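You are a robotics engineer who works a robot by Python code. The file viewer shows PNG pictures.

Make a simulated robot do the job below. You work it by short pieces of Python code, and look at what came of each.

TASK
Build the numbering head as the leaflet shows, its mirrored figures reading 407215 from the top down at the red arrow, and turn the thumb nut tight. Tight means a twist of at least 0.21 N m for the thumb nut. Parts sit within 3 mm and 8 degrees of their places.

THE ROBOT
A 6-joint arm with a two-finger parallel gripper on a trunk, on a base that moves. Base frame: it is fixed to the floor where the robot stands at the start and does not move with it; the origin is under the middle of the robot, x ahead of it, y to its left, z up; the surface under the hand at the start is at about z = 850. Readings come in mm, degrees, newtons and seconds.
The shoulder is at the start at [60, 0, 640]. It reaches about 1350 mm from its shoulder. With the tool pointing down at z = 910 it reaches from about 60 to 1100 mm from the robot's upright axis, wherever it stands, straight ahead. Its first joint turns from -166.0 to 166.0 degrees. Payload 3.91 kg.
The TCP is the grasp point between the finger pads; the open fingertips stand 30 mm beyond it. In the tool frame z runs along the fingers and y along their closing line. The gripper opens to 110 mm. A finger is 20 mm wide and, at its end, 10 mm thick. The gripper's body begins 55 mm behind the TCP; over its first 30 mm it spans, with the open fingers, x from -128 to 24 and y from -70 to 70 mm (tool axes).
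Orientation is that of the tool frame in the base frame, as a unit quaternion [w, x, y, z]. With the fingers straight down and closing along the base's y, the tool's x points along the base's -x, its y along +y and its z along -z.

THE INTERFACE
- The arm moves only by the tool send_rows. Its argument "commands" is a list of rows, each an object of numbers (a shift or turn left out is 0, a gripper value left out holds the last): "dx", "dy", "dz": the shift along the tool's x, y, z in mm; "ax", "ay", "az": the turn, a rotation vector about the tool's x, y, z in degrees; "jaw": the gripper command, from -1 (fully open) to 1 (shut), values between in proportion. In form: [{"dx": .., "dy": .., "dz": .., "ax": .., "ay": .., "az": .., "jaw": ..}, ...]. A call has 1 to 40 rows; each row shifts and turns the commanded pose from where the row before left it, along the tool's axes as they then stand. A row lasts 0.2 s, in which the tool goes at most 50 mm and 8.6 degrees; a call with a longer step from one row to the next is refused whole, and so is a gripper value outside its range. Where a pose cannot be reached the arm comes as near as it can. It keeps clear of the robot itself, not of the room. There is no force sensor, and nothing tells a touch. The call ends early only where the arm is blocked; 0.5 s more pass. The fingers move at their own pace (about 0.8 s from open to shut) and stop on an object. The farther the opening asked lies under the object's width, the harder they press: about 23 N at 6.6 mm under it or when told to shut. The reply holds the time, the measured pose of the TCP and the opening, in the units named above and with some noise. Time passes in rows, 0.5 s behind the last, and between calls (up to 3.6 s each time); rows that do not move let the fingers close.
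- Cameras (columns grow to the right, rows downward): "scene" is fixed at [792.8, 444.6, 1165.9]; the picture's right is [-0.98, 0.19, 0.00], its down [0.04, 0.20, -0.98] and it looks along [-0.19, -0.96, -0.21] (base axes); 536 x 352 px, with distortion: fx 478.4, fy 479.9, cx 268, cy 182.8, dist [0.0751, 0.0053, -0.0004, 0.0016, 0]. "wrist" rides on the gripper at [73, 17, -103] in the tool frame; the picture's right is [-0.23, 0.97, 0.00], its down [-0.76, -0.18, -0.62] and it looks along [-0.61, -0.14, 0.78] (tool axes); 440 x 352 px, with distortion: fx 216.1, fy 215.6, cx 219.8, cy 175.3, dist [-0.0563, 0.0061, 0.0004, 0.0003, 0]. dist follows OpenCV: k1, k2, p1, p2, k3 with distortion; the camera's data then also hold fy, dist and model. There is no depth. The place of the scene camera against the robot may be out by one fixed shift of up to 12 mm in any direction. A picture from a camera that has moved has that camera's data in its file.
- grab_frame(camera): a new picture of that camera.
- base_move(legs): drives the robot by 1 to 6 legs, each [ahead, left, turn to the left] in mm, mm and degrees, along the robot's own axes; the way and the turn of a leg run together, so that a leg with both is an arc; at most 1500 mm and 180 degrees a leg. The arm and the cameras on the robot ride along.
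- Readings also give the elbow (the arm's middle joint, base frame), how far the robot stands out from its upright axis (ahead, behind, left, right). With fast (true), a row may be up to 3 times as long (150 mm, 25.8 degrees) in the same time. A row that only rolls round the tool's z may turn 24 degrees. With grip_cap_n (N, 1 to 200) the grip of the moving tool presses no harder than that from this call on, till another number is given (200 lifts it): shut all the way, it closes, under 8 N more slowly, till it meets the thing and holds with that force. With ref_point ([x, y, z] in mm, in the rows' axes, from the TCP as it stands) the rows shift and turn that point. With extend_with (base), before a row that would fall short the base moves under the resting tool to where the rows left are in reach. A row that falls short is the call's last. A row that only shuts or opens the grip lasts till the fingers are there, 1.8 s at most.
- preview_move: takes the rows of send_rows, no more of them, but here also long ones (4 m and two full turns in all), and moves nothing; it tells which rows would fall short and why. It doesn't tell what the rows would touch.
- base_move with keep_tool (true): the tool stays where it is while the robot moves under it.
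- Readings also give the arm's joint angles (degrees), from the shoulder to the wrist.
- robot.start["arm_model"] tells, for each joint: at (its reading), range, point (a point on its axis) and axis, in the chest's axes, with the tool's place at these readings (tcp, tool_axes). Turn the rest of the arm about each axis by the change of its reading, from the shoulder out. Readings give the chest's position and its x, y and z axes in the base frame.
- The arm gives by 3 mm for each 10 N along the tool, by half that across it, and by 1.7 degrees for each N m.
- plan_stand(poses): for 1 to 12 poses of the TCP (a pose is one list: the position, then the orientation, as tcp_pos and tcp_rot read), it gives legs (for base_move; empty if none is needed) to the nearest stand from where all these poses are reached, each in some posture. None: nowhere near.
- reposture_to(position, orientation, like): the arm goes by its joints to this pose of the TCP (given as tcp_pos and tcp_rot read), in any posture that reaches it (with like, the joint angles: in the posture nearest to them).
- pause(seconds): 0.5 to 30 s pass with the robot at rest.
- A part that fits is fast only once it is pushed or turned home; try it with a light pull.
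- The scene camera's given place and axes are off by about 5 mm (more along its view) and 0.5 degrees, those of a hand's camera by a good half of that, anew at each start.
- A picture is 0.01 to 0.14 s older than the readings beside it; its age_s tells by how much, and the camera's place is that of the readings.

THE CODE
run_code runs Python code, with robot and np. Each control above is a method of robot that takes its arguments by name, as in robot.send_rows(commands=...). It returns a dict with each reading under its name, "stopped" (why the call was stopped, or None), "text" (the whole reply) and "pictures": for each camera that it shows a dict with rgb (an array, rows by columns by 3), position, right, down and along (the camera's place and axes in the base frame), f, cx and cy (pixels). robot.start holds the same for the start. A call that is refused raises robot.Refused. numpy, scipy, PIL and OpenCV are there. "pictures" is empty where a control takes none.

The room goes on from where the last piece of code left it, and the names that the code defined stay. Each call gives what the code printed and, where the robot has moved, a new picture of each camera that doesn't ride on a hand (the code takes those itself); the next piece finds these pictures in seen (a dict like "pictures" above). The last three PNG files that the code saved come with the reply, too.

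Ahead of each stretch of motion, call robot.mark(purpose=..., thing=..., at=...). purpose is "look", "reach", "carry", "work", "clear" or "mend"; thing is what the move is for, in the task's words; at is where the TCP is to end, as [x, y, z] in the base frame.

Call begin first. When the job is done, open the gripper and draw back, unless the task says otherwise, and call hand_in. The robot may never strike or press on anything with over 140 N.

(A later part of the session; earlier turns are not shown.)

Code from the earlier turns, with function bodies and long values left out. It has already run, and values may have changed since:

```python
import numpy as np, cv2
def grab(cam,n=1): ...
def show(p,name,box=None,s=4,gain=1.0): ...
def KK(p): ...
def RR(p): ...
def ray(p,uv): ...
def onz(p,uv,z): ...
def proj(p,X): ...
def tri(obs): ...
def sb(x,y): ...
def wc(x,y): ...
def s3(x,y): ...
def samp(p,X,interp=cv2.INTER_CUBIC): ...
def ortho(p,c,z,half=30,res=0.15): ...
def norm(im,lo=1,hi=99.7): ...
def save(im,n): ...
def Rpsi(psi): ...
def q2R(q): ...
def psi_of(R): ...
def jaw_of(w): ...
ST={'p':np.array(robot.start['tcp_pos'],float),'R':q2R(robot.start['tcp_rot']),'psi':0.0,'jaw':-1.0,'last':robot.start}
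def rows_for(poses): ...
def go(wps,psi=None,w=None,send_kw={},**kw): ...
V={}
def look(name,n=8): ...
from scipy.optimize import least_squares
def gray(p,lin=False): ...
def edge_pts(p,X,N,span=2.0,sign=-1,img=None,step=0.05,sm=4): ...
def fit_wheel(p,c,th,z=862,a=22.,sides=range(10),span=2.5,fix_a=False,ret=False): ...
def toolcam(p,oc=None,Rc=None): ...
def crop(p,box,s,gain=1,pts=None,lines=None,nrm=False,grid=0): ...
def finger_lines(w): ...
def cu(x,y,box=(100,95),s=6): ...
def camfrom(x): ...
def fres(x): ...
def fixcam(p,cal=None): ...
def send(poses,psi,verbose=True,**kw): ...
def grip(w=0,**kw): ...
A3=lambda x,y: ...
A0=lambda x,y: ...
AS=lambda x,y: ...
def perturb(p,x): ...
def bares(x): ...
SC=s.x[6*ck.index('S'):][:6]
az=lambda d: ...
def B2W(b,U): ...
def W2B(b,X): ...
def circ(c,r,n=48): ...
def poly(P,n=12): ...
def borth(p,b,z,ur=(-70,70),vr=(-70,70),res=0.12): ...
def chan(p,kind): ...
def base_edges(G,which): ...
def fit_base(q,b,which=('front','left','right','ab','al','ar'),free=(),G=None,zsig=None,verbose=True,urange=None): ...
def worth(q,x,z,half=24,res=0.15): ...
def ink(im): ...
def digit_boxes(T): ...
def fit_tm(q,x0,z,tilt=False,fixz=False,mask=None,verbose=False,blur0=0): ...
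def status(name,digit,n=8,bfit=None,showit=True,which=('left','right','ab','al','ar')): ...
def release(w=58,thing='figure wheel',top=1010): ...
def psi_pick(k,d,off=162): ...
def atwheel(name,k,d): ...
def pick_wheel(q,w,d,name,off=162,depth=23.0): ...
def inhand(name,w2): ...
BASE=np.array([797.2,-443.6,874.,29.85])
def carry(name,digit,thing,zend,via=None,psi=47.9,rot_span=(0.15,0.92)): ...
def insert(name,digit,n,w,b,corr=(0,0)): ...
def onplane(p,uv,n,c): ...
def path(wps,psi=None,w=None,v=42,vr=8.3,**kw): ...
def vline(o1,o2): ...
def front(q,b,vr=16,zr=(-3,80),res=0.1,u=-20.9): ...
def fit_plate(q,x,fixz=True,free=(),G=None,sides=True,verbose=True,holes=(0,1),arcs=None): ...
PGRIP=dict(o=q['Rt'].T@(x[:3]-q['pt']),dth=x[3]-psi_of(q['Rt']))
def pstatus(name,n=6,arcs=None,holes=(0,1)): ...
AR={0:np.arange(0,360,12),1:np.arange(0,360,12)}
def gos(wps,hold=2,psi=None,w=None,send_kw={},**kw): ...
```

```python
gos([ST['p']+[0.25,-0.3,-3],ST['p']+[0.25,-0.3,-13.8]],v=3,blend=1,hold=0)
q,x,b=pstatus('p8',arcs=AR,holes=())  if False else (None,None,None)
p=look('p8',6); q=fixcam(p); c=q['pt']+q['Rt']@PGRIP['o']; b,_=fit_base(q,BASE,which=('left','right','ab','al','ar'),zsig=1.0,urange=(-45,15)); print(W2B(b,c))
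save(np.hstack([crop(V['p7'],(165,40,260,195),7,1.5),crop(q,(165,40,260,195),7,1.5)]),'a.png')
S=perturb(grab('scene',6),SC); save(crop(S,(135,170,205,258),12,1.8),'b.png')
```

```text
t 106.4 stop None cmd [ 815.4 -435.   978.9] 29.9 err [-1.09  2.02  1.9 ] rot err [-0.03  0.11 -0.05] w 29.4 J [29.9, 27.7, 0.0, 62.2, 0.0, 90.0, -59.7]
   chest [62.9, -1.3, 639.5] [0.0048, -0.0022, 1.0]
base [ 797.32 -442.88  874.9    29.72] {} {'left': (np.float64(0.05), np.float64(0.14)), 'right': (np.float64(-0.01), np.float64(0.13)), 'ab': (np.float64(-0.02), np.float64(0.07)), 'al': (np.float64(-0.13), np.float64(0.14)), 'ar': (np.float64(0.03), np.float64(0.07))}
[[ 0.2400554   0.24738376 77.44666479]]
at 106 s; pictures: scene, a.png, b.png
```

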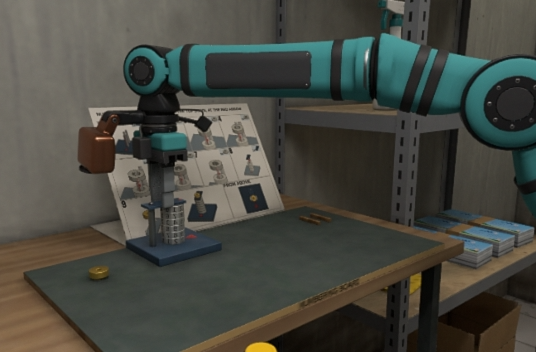

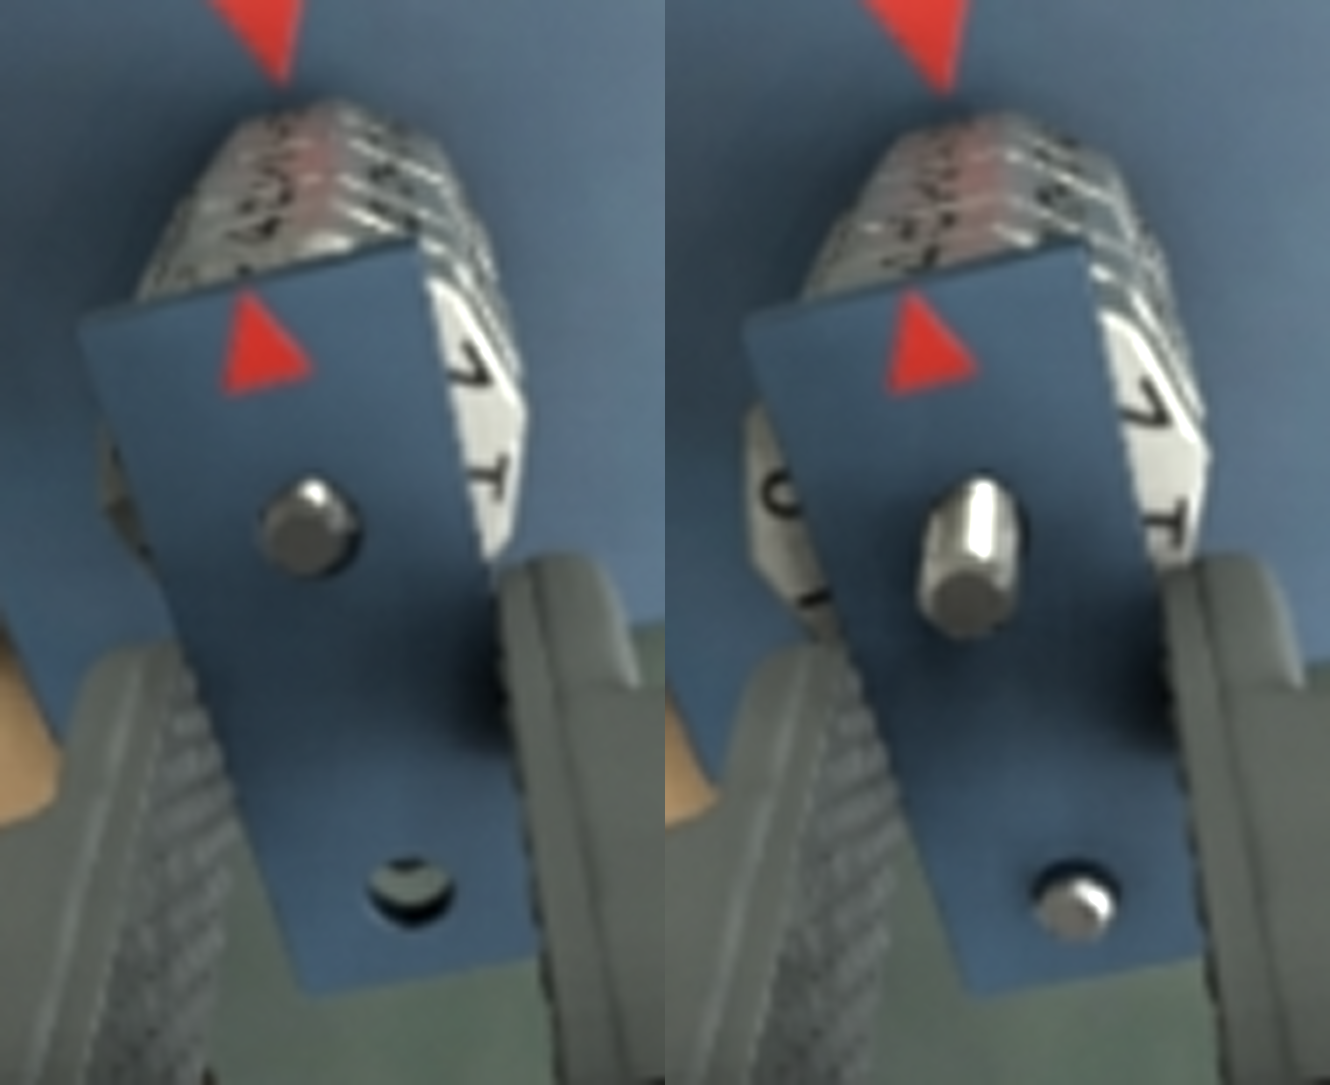

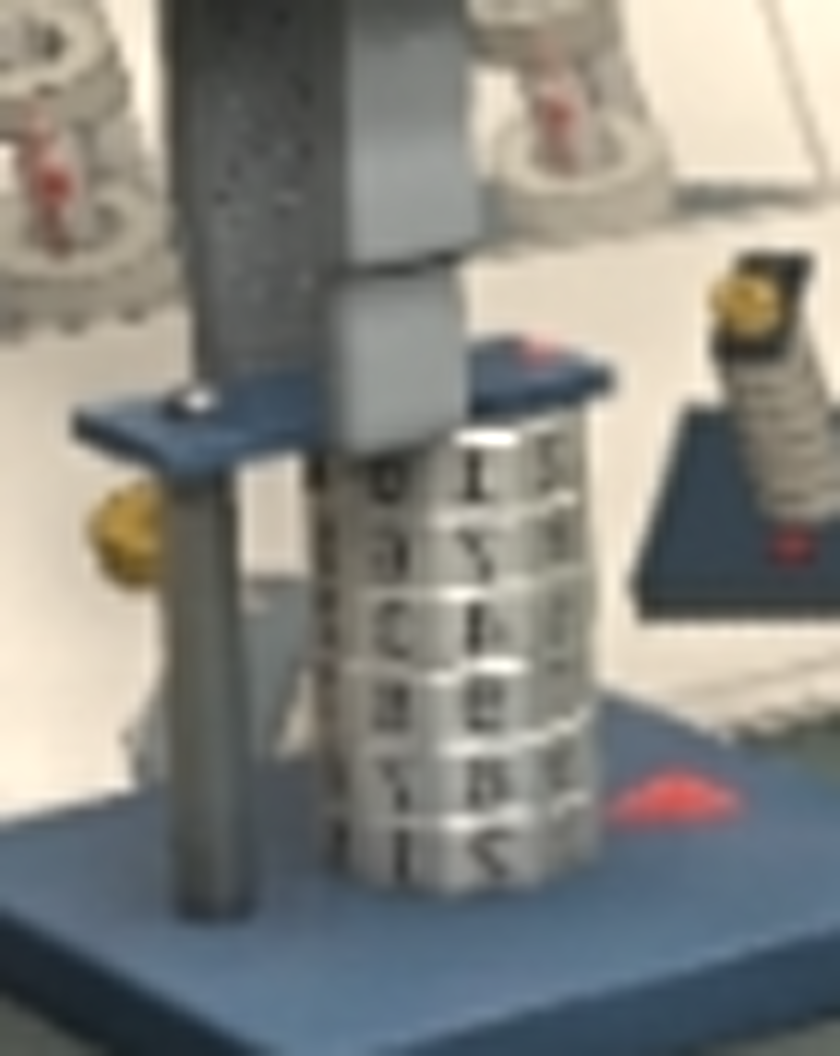

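```python
NG=dict(a=15.45,r=4.4)
def fit_nut(q,x,fixz=True,free=(),sides=range(12),G=None,verbose=True,hole=True,span=3):
    G=dict(NG if G is None else G); x=np.array(x,float); z0=x[2]; img=0.5*(chan(q,'R')+q['rgb'][...,1])-0.5*chan(q,'B')
    for it in range(5):
        K=np.repeat(list(sides),5); T=np.tile(np.linspace(-2.4,2.4,5),len(sides)); an=np.radians(30*K)
        n=np.c_[np.cos(an),np.sin(an),0*an]; U=n*G['a']+np.c_[-np.sin(an),np.cos(an),0*an]*T[:,None]; X=B2W(x,U); N=B2W(x,U+n)-X
        uv,st,_=edge_pts(q,X,N,span if it<2 else 1.2,img=img); ok=st>0.25*np.median(st); uv=uv[ok]; no=n[ok]
        t=np.radians(np.arange(0,360,12)); n=np.c_[np.cos(t),np.sin(t),0*t]; X=B2W(x,n*G['r']); N=B2W(x,n*(G['r']+1))-X
        uh,st,_=edge_pts(q,X,N,2.5 if it<2 else 1.2,sign=1,img=img); uh=uh[st>0.25*np.median(st)]
        def f(y,det=False):
            G2=dict(G); G2.update(zip(free,y[4:]))
            r1=(W2B(y[:4],onz(q,uv,y[2]))*no).sum(1)-G2['a']; P=W2B(y[:4],onz(q,uh,y[2])); r2=(np.hypot(P[:,0],P[:,1])-G2['r'])*(1 if hole else 0)
            if det: return r1,r2
            return np.r_[r1,r2,(y[2]-z0)*(100 if fixz else 0.02)]
        s=least_squares(f,np.r_[x,[G[k] for k in free]],loss='soft_l1',f_scale=0.1); x=s.x[:4]; G.update(zip(free,s.x[4:]))
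    if verbose: print('nut',x.round(2),{k:round(float(G[k]),2) for k in free},[(round(float(v.mean()),2),round(float(v.std()),2)) for v in f(s.x,True)])
    return x,G
for k in('f1','f2o','f2'):
    q=fixcam(V[k]); 
    for th in(0,15): x,G=fit_nut(q,[913,-331,871,th],free=('a','r'))
q=fixcam(V['f2']); save(np.clip(ortho(q,x[:2],871,24,0.08),0,255),'a.png')
ims=[]
for k in('k4','l4','j4'):
    q=fixcam(V[k]); b,_=fit_base(q,BASE,which=('left','right','ab','al','ar'),zsig=1.0,verbose=False)
    A,Z=np.meshgrid(np.radians(np.arange(130,290,.5)),np.arange(95,68,-.04))
    I=samp(q,B2W(b,np.c_[4*np.cos(A.ravel()),4*np.sin(A.ravel()),Z.ravel()]).reshape(*A.shape,3))
    I=I/np.median(I[150:550],0)[None]; ims.append(np.clip((I-1)*400+128,0,255))
save(np.hstack(ims),'b.png')
print(robot.preview_move(commands=[dict(az=20.,dz=0.2)]*3)['text'])
```

```text
nut [ 912.92 -330.55  871.     12.04] {'a': 14.39, 'r': 4.39} [(0.0, 0.06), (-0.03, 0.19)]
nut [ 912.92 -330.55  871.     11.88] {'a': 14.38, 'r': 4.39} [(0.0, 0.06), (-0.03, 0.19)]
nut [ 914.73 -331.41  871.     12.17] {'a': 14.35, 'r': 4.47} [(0.0, 0.04), (-0.0, 0.17)]
nut [ 914.73 -331.42  871.     12.29] {'a': 14.35, 'r': 4.47} [(0.0, 0.04), (0.0, 0.17)]
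nut [ 913.3  -330.73  871.     12.27] {'a': 14.32, 'r': 4.44} [(-0.0, 0.05), (-0.01, 0.14)]
nut [ 913.3  -330.73  871.     12.27] {'a': 14.32, 'r': 4.44} [(0.0, 0.05), (-0.0, 0.14)]
every row is in reach
at 106 s; pictures: scene, a.png, b.png
```

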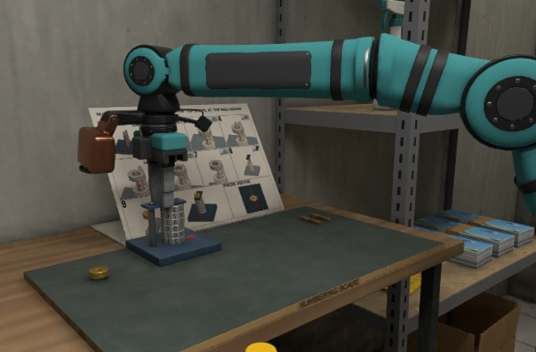

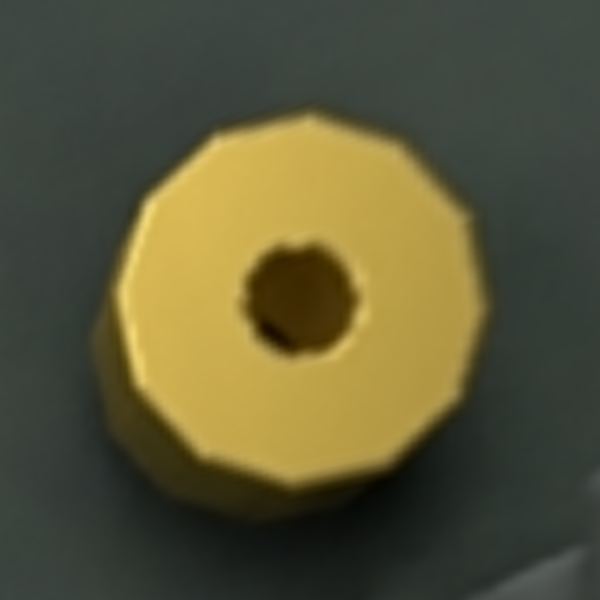

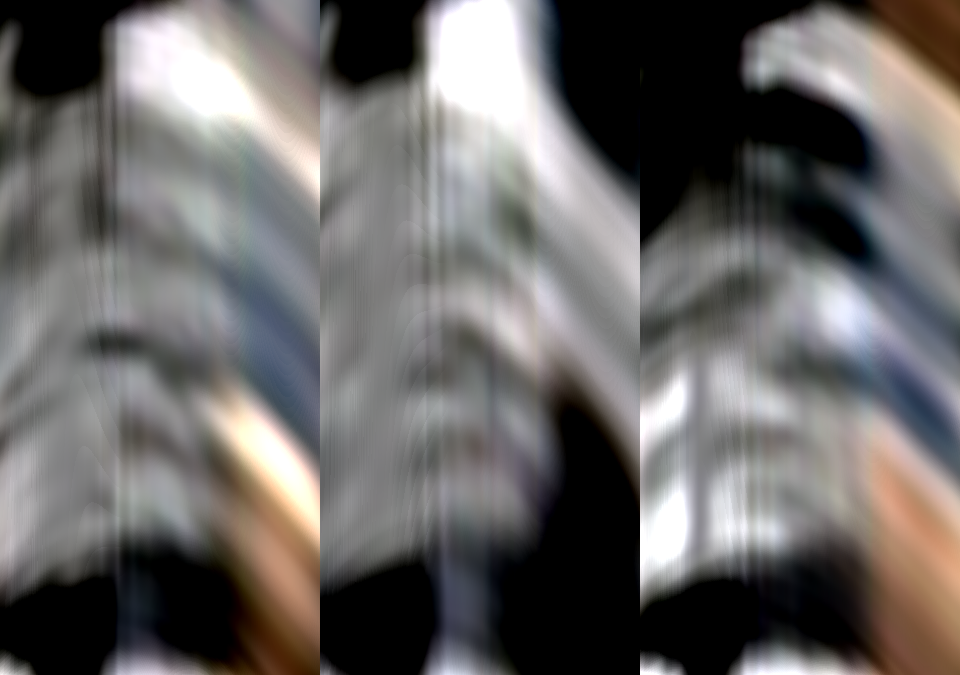

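```python
release(44,'bridge plate')
p=look('p9',4); q=fixcam(p); save(np.hstack([crop(V['p8'],(165,40,260,195),7,1.5),crop(q,(165,40,260,195),7,1.5)]),'b.png')
robot.mark(purpose='reach',thing='thumb nut',at=[913,-331,893])
NG.update(a=14.45,r=4.45)
r=gos([[ST['p'][0],ST['p'][1],1020],[906,-341,990],[915,-332,920]],psi=72.2,w=44,blend=25,rot_span=(0.17,0.95),hold=0)
p=look('n1',6); q=fixcam(p); x,G=fit_nut(q,[913,-331,870,12.2],fixz=False); print(q['pt'].round(2),psi_of(q['Rt']),'in tool',(q['Rt'].T@(x[:3]-q['pt'])).round(2))
show(p,'a.png',None,3,1.3)
```

```text
t 107.2 stop None cmd [ 815.4 -435.   978.9] 29.9 err [-1.59  1.72  1.4 ] rot err [ 0.08  0.14 -0.05] w 44.2 J [30.0, 27.7, 0.0, 62.2, 0.0, 90.0, -59.7]
   chest [62.9, -1.3, 639.5] [0.0047, -0.0022, 1.0]
t 109.4 stop None cmd [ 915. -332.  920.] 72.2 err [-0.7  2.9  0.8] rot err [-0.2   0.28 -0.02] w 44.2 J [21.0, 32.8, 0.0, 60.0, -0.2, 86.9, -93.1]
   chest [63.3, -1.0, 639.4] [0.0054, -0.0017, 1.0]
nut [ 914.19 -329.12  870.77   12.4 ] {} [(0.0, 0.07), (-0.06, 0.16)]
[ 913.45 -329.25  920.96] 72.05123170285925 in tool [-0.57 -0.76 50.18]
at 109 s; pictures: scene, b.png, a.png
```

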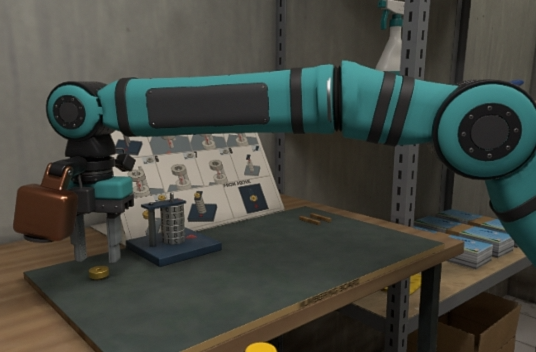

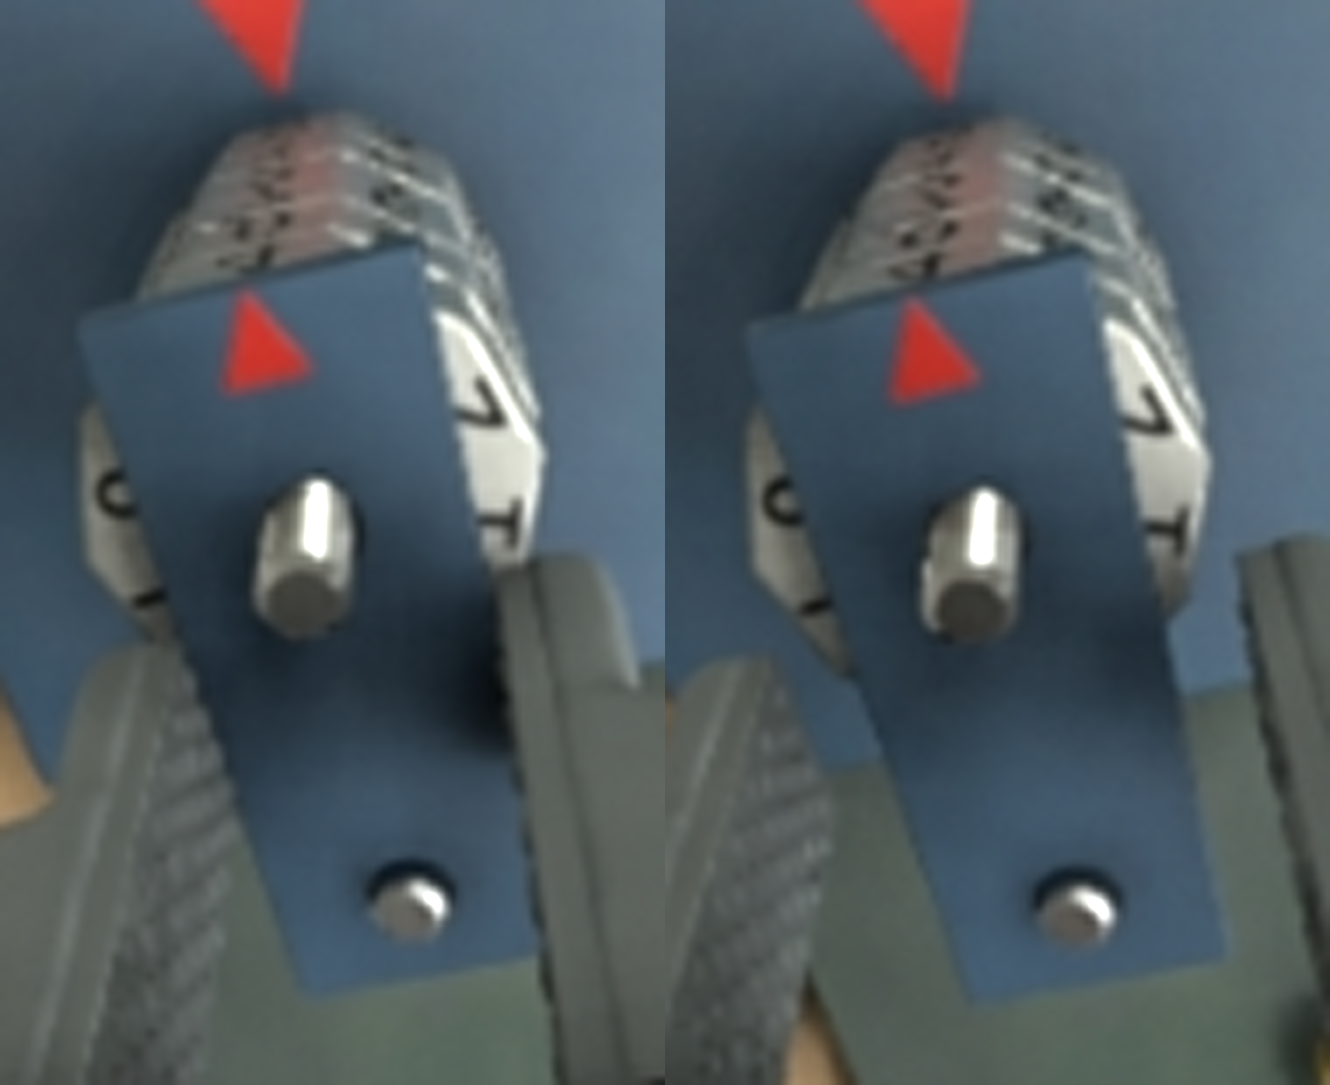

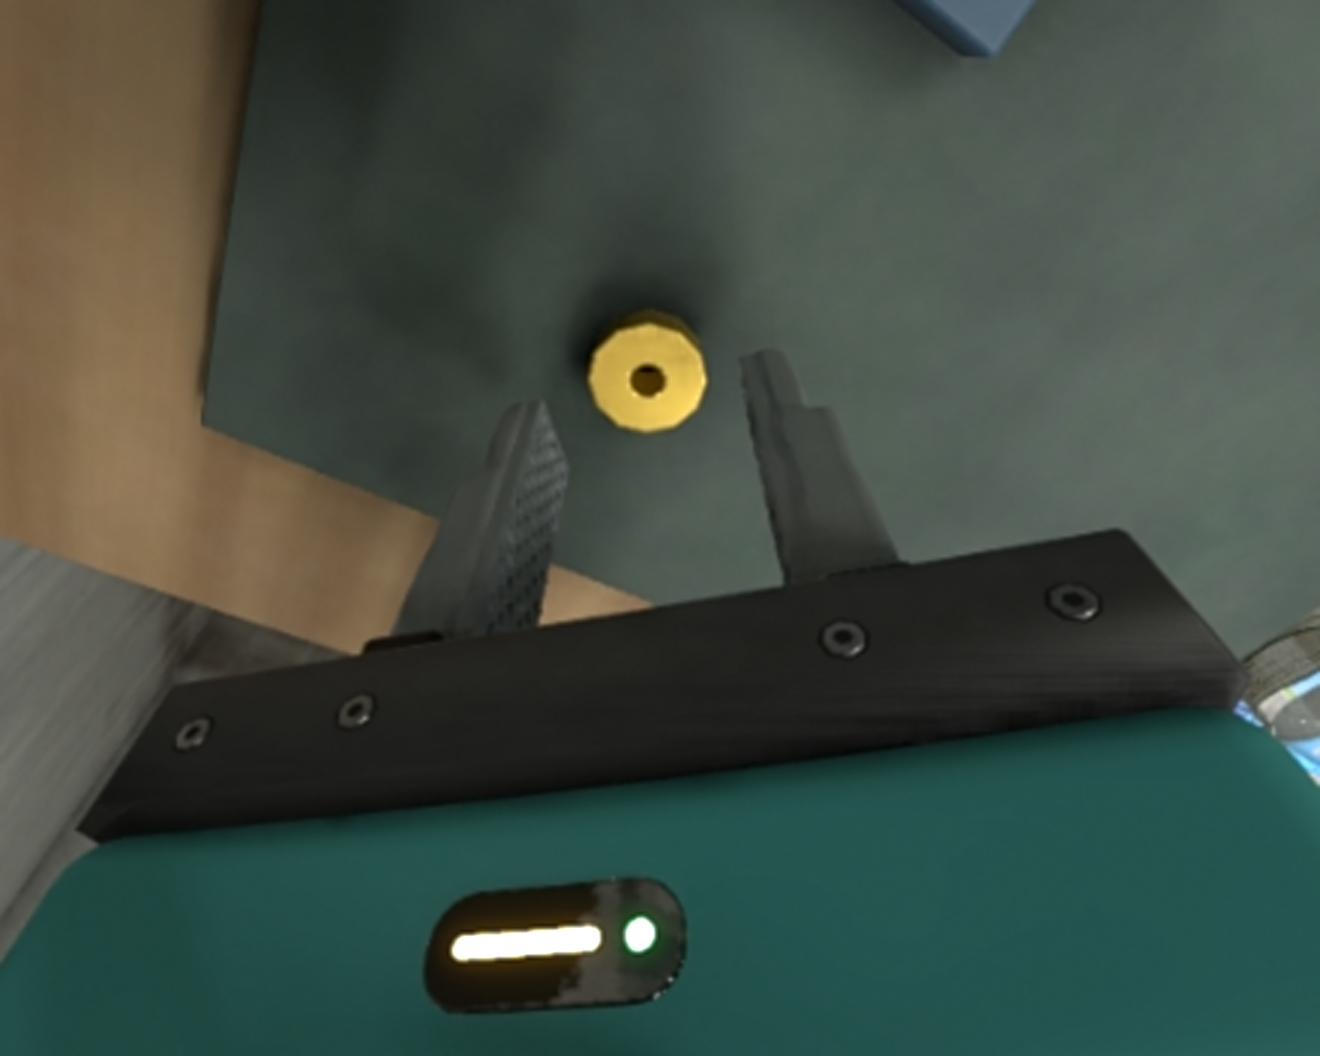

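```python
e=ST['p']+[0.6,0.1,-27.5]
gos([e+[0,0,10],e],psi=72.5,w=39,v=10,blend=5,hold=1)
p=look('n2',4); q=fixcam(p); x,G=fit_nut(q,x,fixz=False); o=q['Rt'].T@(x[:3]-q['pt']); print(q['pt'].round(2),psi_of(q['Rt']),'in tool',o.round(2))
if abs(o[0])<1.0 and abs(o[1])<2 and 21<o[2]<24:
    grip(0)
    p=look('n3',8); q=fixcam(p); x,G=fit_nut(q,x,fixz=False,span=2); o=q['Rt'].T@(x[:3]-q['pt']); print(q['pt'].round(2),psi_of(q['Rt']),'in tool',o.round(2))
show(p,'a.png',(150,90,290,200),9,1.3)
```

```text
t 111.0 stop None cmd [ 915.6 -331.9  892.5] 72.5 err [-2.7  1.9 -0.6] rot err [0.12 0.23 0.  ] w 39.1 J [21.1, 32.8, 0.0, 63.1, -0.1, 84.0, -93.6]
   chest [63.3, -1.0, 639.5] [0.0053, -0.0017, 1.0]
nut [ 913.7  -329.41  870.59   12.42] {} [(-0.01, 0.08), (0.09, 0.13)]
[ 912.07 -330.38  891.74] 72.51642645113833 in tool [-1.47 -1.32 21.14]
at 111 s; pictures: scene, a.png
```

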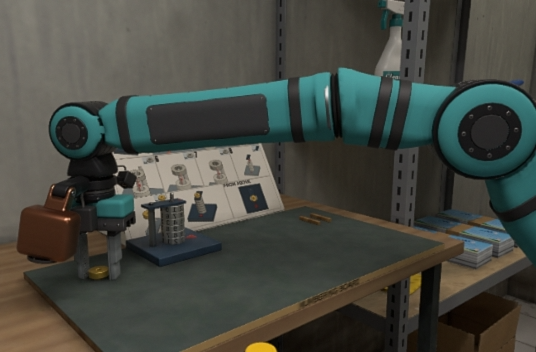

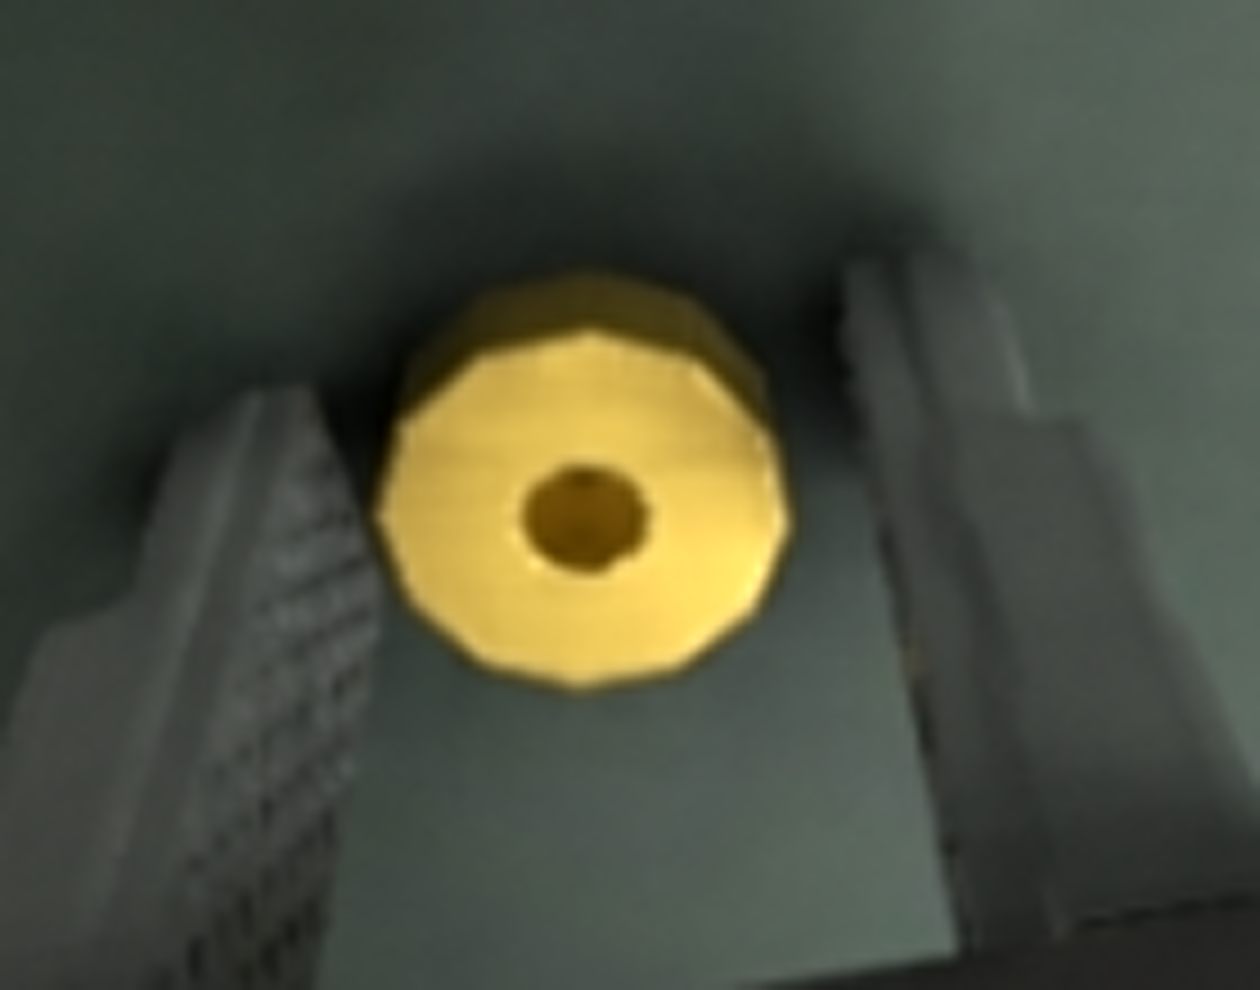

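```python
gos([ST['p']+[1.3,0.8,1.0]],v=1.5,hold=1)
p=look('n2b',4); q=fixcam(p); x,G=fit_nut(q,x,fixz=False); o=q['Rt'].T@(x[:3]-q['pt']); print(q['pt'].round(2),psi_of(q['Rt']),'in tool',o.round(2))
if abs(o[0])<1.1 and abs(o[1])<2 and 21<o[2]<24:
    grip(0)
    p=look('n3',8); q=fixcam(p); x,G=fit_nut(q,x,fixz=False,span=2); o=q['Rt'].T@(x[:3]-q['pt']); print(q['pt'].round(2),psi_of(q['Rt']),'in tool',o.round(2))
show(p,'a.png',(150,90,290,200),9,1.3)
```

```text
t 111.9 stop None cmd [ 916.9 -331.1  893.5] 72.5 err [-3.1  1.4  0.5] rot err [0.12 0.23 0.  ] w 39.1 J [21.1, 32.9, 0.0, 62.7, -0.1, 84.3, -93.6]
   chest [63.3, -1.0, 639.5] [0.0053, -0.0017, 1.0]
nut [ 914.25 -330.34  870.18   12.57] {} [(-0.0, 0.07), (0.03, 0.13)]
[ 913.94 -331.25  892.81] 72.44852596351376 in tool [-1.   -0.12 22.63]
t 112.6 stop None cmd [ 916.9 -331.1  893.5] 72.5 err [-3.1  1.9  0.4] rot err [-0.16  0.02  0.09] w 27.0 J [21.1, 32.8, 0.0, 62.9, 0.0, 83.9, -93.6]
   chest [63.3, -1.0, 639.5] [0.0053, -0.0017, 1.0]
nut [ 913.52 -329.01  870.96    2.62] {} [(-0.08, 0.28), (0.1, 0.14)]
[ 912.89 -329.5   893.76] 72.46237198242515 in tool [-0.68 -0.4  22.79]
at 113 s; pictures: scene, a.png
```

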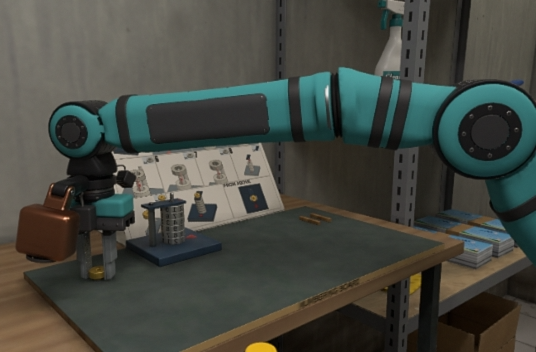

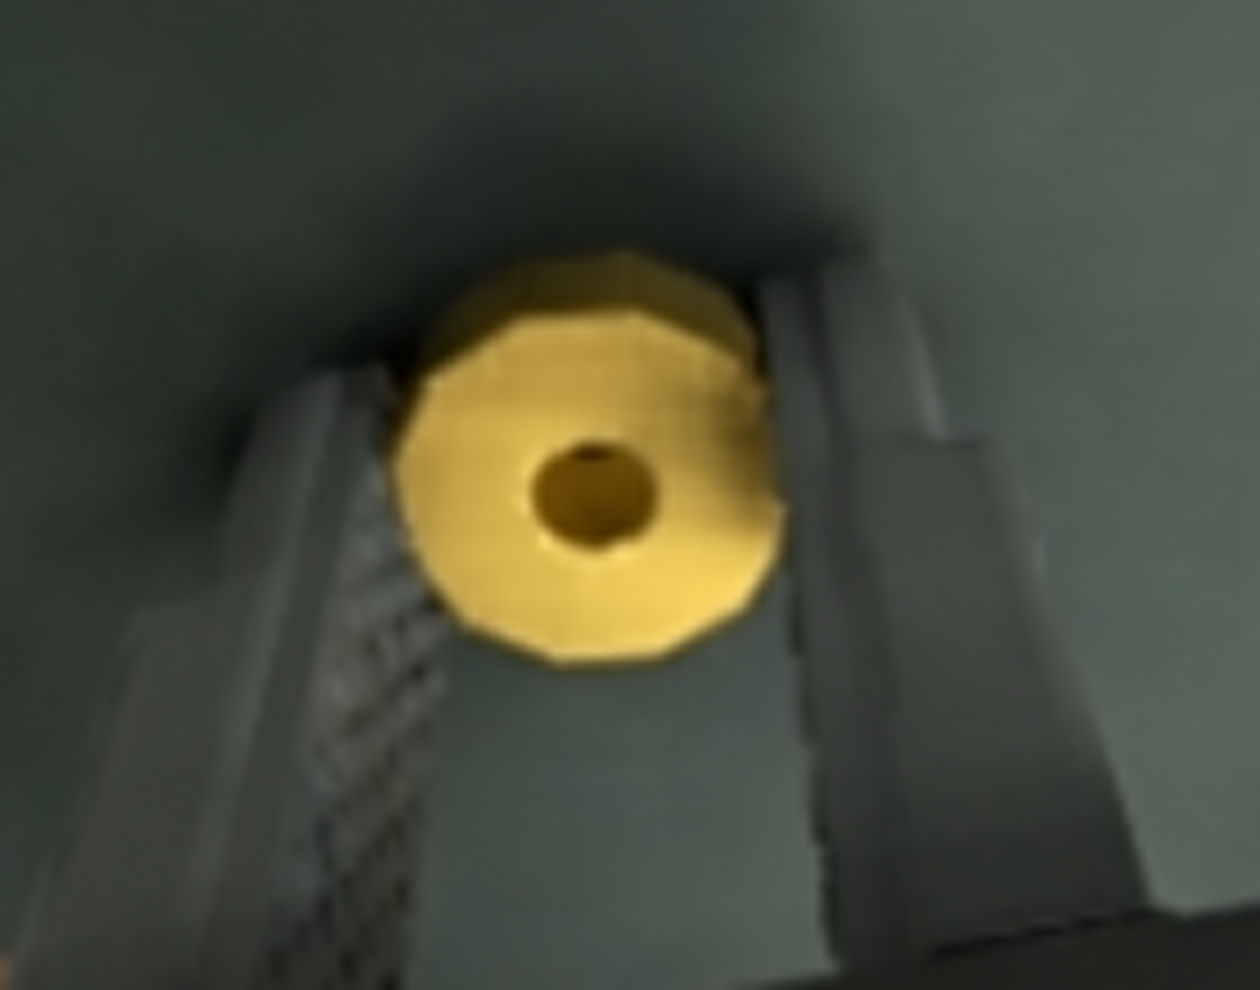

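```python
NGRIP=dict(o=o.copy(),dth=x[3]-psi_of(q['Rt']))
CS=np.array([799.0,-444.1]); psi=135.; c=CS-(Rpsi(psi)@(NGRIP['o']-[0,-0.2,0]))[:2]; print(c)
robot.mark(purpose='carry',thing='thumb nut onto the shaft',at=[797,-443.5,1000])
p0=ST['p']
gos([[p0[0]-3,p0[1]-3,1025],[c[0],c[1],1008]],psi=psi,blend=70,rot_span=(0.1,0.95),hold=1)
p=look('n4',8); q=fixcam(p); show(p,'a.png',None,3,1.3); print(q['pt'],psi_of(q['Rt']))
```

```text
[ 799.33765265 -444.72367758]
t 115.2 stop None cmd [ 799.3 -444.7 1008. ] 135.0 err [-1.04  3.52  0.5 ] rot err [0.24 0.27 0.08] w 27.0 J [31.0, 27.0, 0.0, 60.4, 0.0, 92.6, -166.0]
   chest [62.8, -1.3, 639.5] [0.0046, -0.0022, 1.0]
[ 797.04801411 -443.26807985 1008.21953584] 135.05236433930705
at 115 s; pictures: scene, a.png
```

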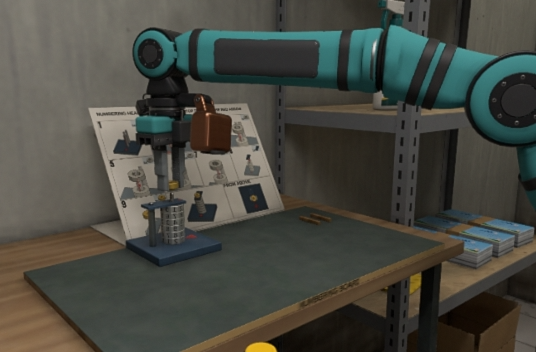

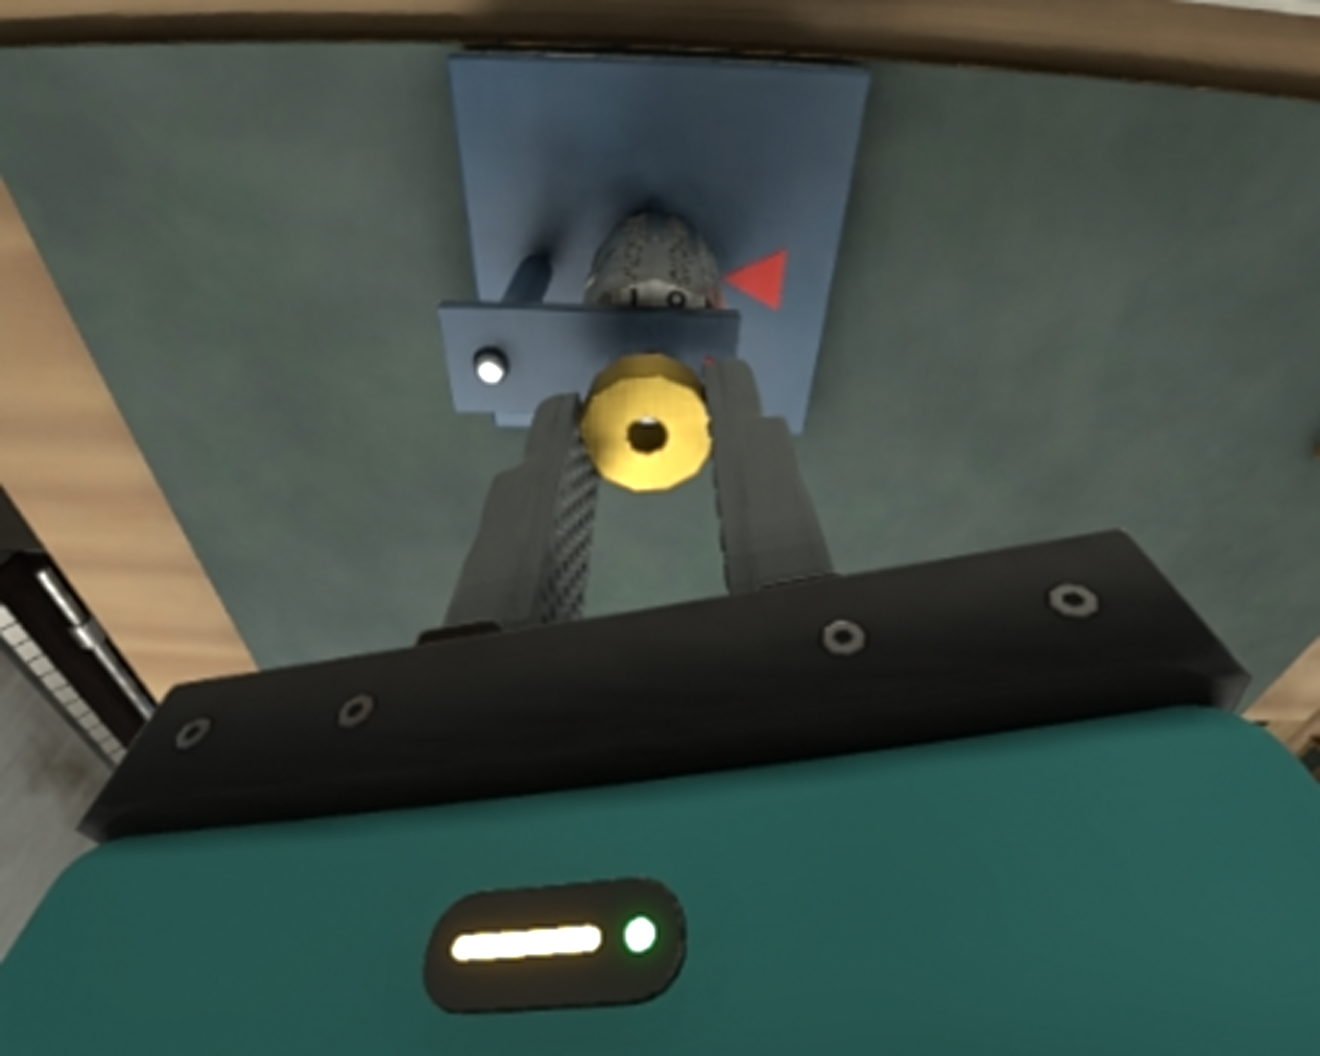

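```python
save(np.hstack([crop(V['n3'],(180,105,255,175),10,1.3),crop(V['n4'],(180,105,255,175),10,1.3)]),'a.png')
S=perturb(grab('scene',8),SC); save(crop(S,(135,150,205,230),13,1.8),'b.png')
_be=base_edges
def base_edges(G,which):
    H=G['H']; E=_be(G,[k for k in which if k in('front','left','right','ab','al','ar')])
    X={'frontL':([-H,-58],[-H,20],[-1,0],'B'),'backL':([H,-58],[H,-5],[1,0],'B'),'leftF':([-58,-H],[58,-H],[0,-1],'B'),'rightF':([-58,H],[58,H],[0,1],'B'),'frontR':([-H,-10],[-H,58],[-1,0],'B'),'backR':([H,5],[H,58],[1,0],'B')}
    E.update({k:X[k] for k in which if k in X}); return E
q=fixcam(V['n4'])
b,_=fit_base(q,BASE,which=('frontL','backL','ab','al','ar'),zsig=1.0)
b2,_=fit_base(q,BASE,which=('frontL','backL','leftF','ab','al','ar'),zsig=1.0)
c=q['pt']+q['Rt']@NGRIP['o']
x,G=fit_nut(q,[*c,135+NGRIP['dth']+8],fixz=False,span=2,sides=range(12)); print('in tool',(q['Rt'].T@(x[:3]-q['pt'])).round(2),x[3]-psi_of(q['Rt']),'rel',(x[:2]-b[:2]).round(2),x[2]-b[2])
```

```text
base [ 795.35 -442.89  873.6    30.35] {} {'ab': (np.float64(0.07), np.float64(0.05)), 'al': (np.float64(-0.36), np.float64(0.15)), 'ar': (np.float64(-0.28), np.float64(0.07)), 'frontL': (np.float64(-0.18), np.float64(0.2)), 'backL': (np.float64(0.02), np.float64(0.15))}
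base [ 796.63 -444.21  874.73   29.33] {} {'ab': (np.float64(0.29), np.float64(0.1)), 'al': (np.float64(-1.02), np.float64(0.07)), 'ar': (np.float64(0.27), np.float64(0.07)), 'frontL': (np.float64(-0.4), np.float64(0.28)), 'backL': (np.float64(-0.13), np.float64(0.3)), 'leftF': (np.float64(0.67), np.float64(0.42))}
nut [ 796.23 -441.09  983.52   64.9 ] {} [(-0.07, 0.26), (-0.06, 0.32)]
in tool [-1.98 -0.96 24.72] -70.15464276975963 rel [0.88 1.81] 109.91791382131225
at 115 s; pictures: a.png, b.png
```

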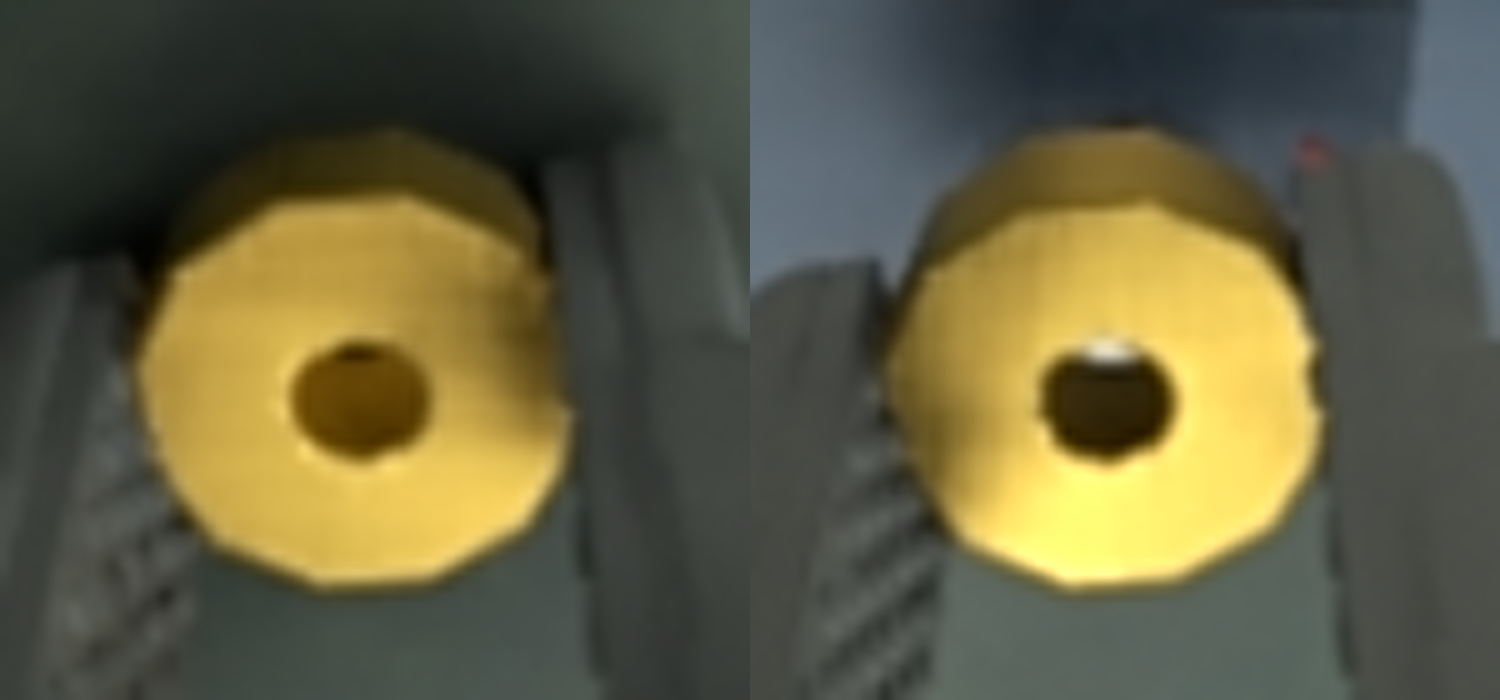

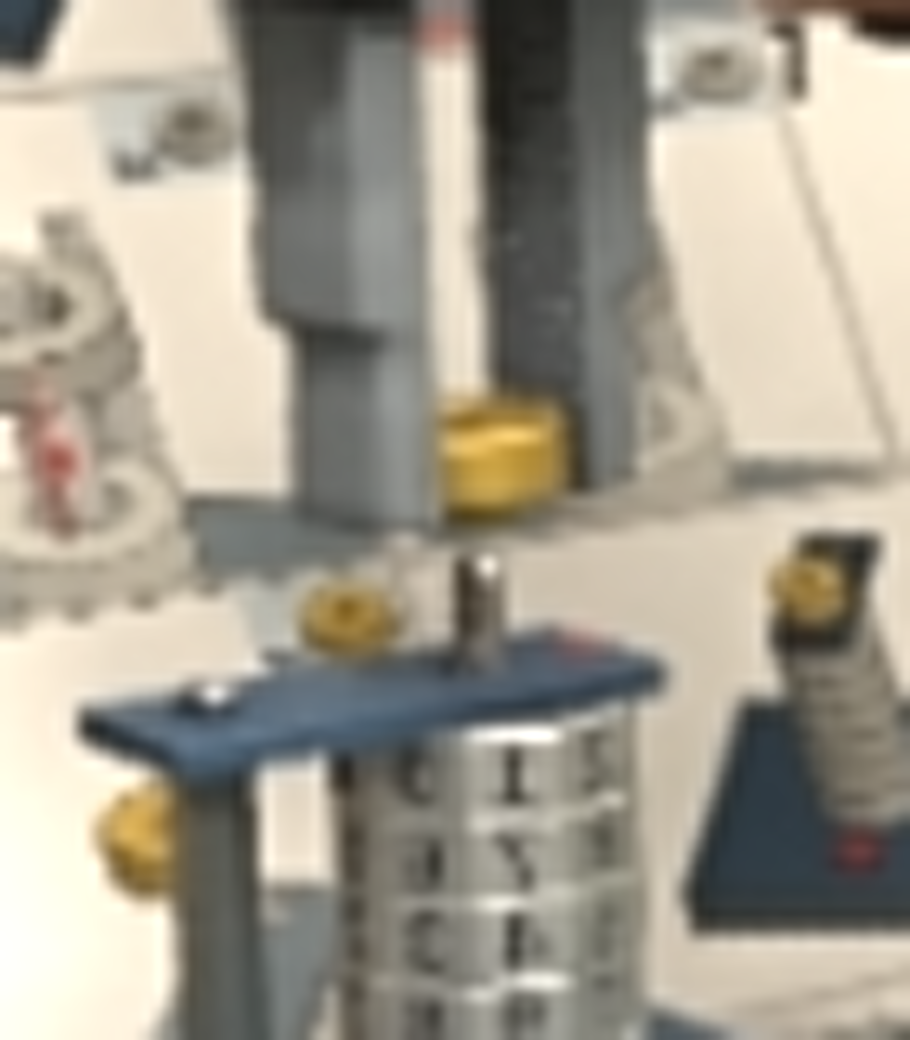

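```python
def grid(im,ur,vr,res,lines_u=(),lines_v=(),circles=()):
    im=np.ascontiguousarray(np.clip(im,0,255).astype(np.uint8))
    for u in lines_u: y=int(round((u-ur[0])/res)); cv2.line(im,(0,y),(im.shape[1],y),(255,255,0))
    for v in lines_v: x_=int(round((v-vr[0])/res)); cv2.line(im,(x_,0),(x_,im.shape[0]),(255,255,0))
    for u,v,r in circles: cv2.circle(im,(int(round((v-vr[0])/res)),int(round((u-ur[0])/res))),int(round(r/res)),(0,255,255))
    return im
Bn=np.array([796.8,-443.5,874.1,29.8])
ur,vr=(-72,72),(-72,72)
save(grid(borth(q,Bn,0,ur,vr,0.12)*1.6,ur,vr,0.12,(-64,64,-45.77),(-64,0,64)),'a.png')
ur,vr=(-28,60),(-24,24)
q9=fixcam(V['p9']); b9,_=fit_base(q9,BASE,which=('left','right','ab','al','ar'),zsig=1.0,urange=(-45,15))
save(np.hstack([grid(borth(qq,bb,77.1,ur,vr,0.08)*1.6,ur,vr,0.08,(-21,53.1),(-14.68,14.68),[(0,0,4.46),(41.3,0,4.46)]) for qq,bb in((q,Bn),(q9,b9))]),'b.png')
```

```text
base [ 797.17 -442.8   874.83   29.77] {} {'left': (np.float64(0.05), np.float64(0.2)), 'right': (np.float64(-0.0), np.float64(0.13)), 'ab': (np.float64(-0.03), np.float64(0.05)), 'al': (np.float64(-0.12), np.float64(0.15)), 'ar': (np.float64(0.02), np.float64(0.08))}
at 115 s; pictures: a.png, b.png
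```

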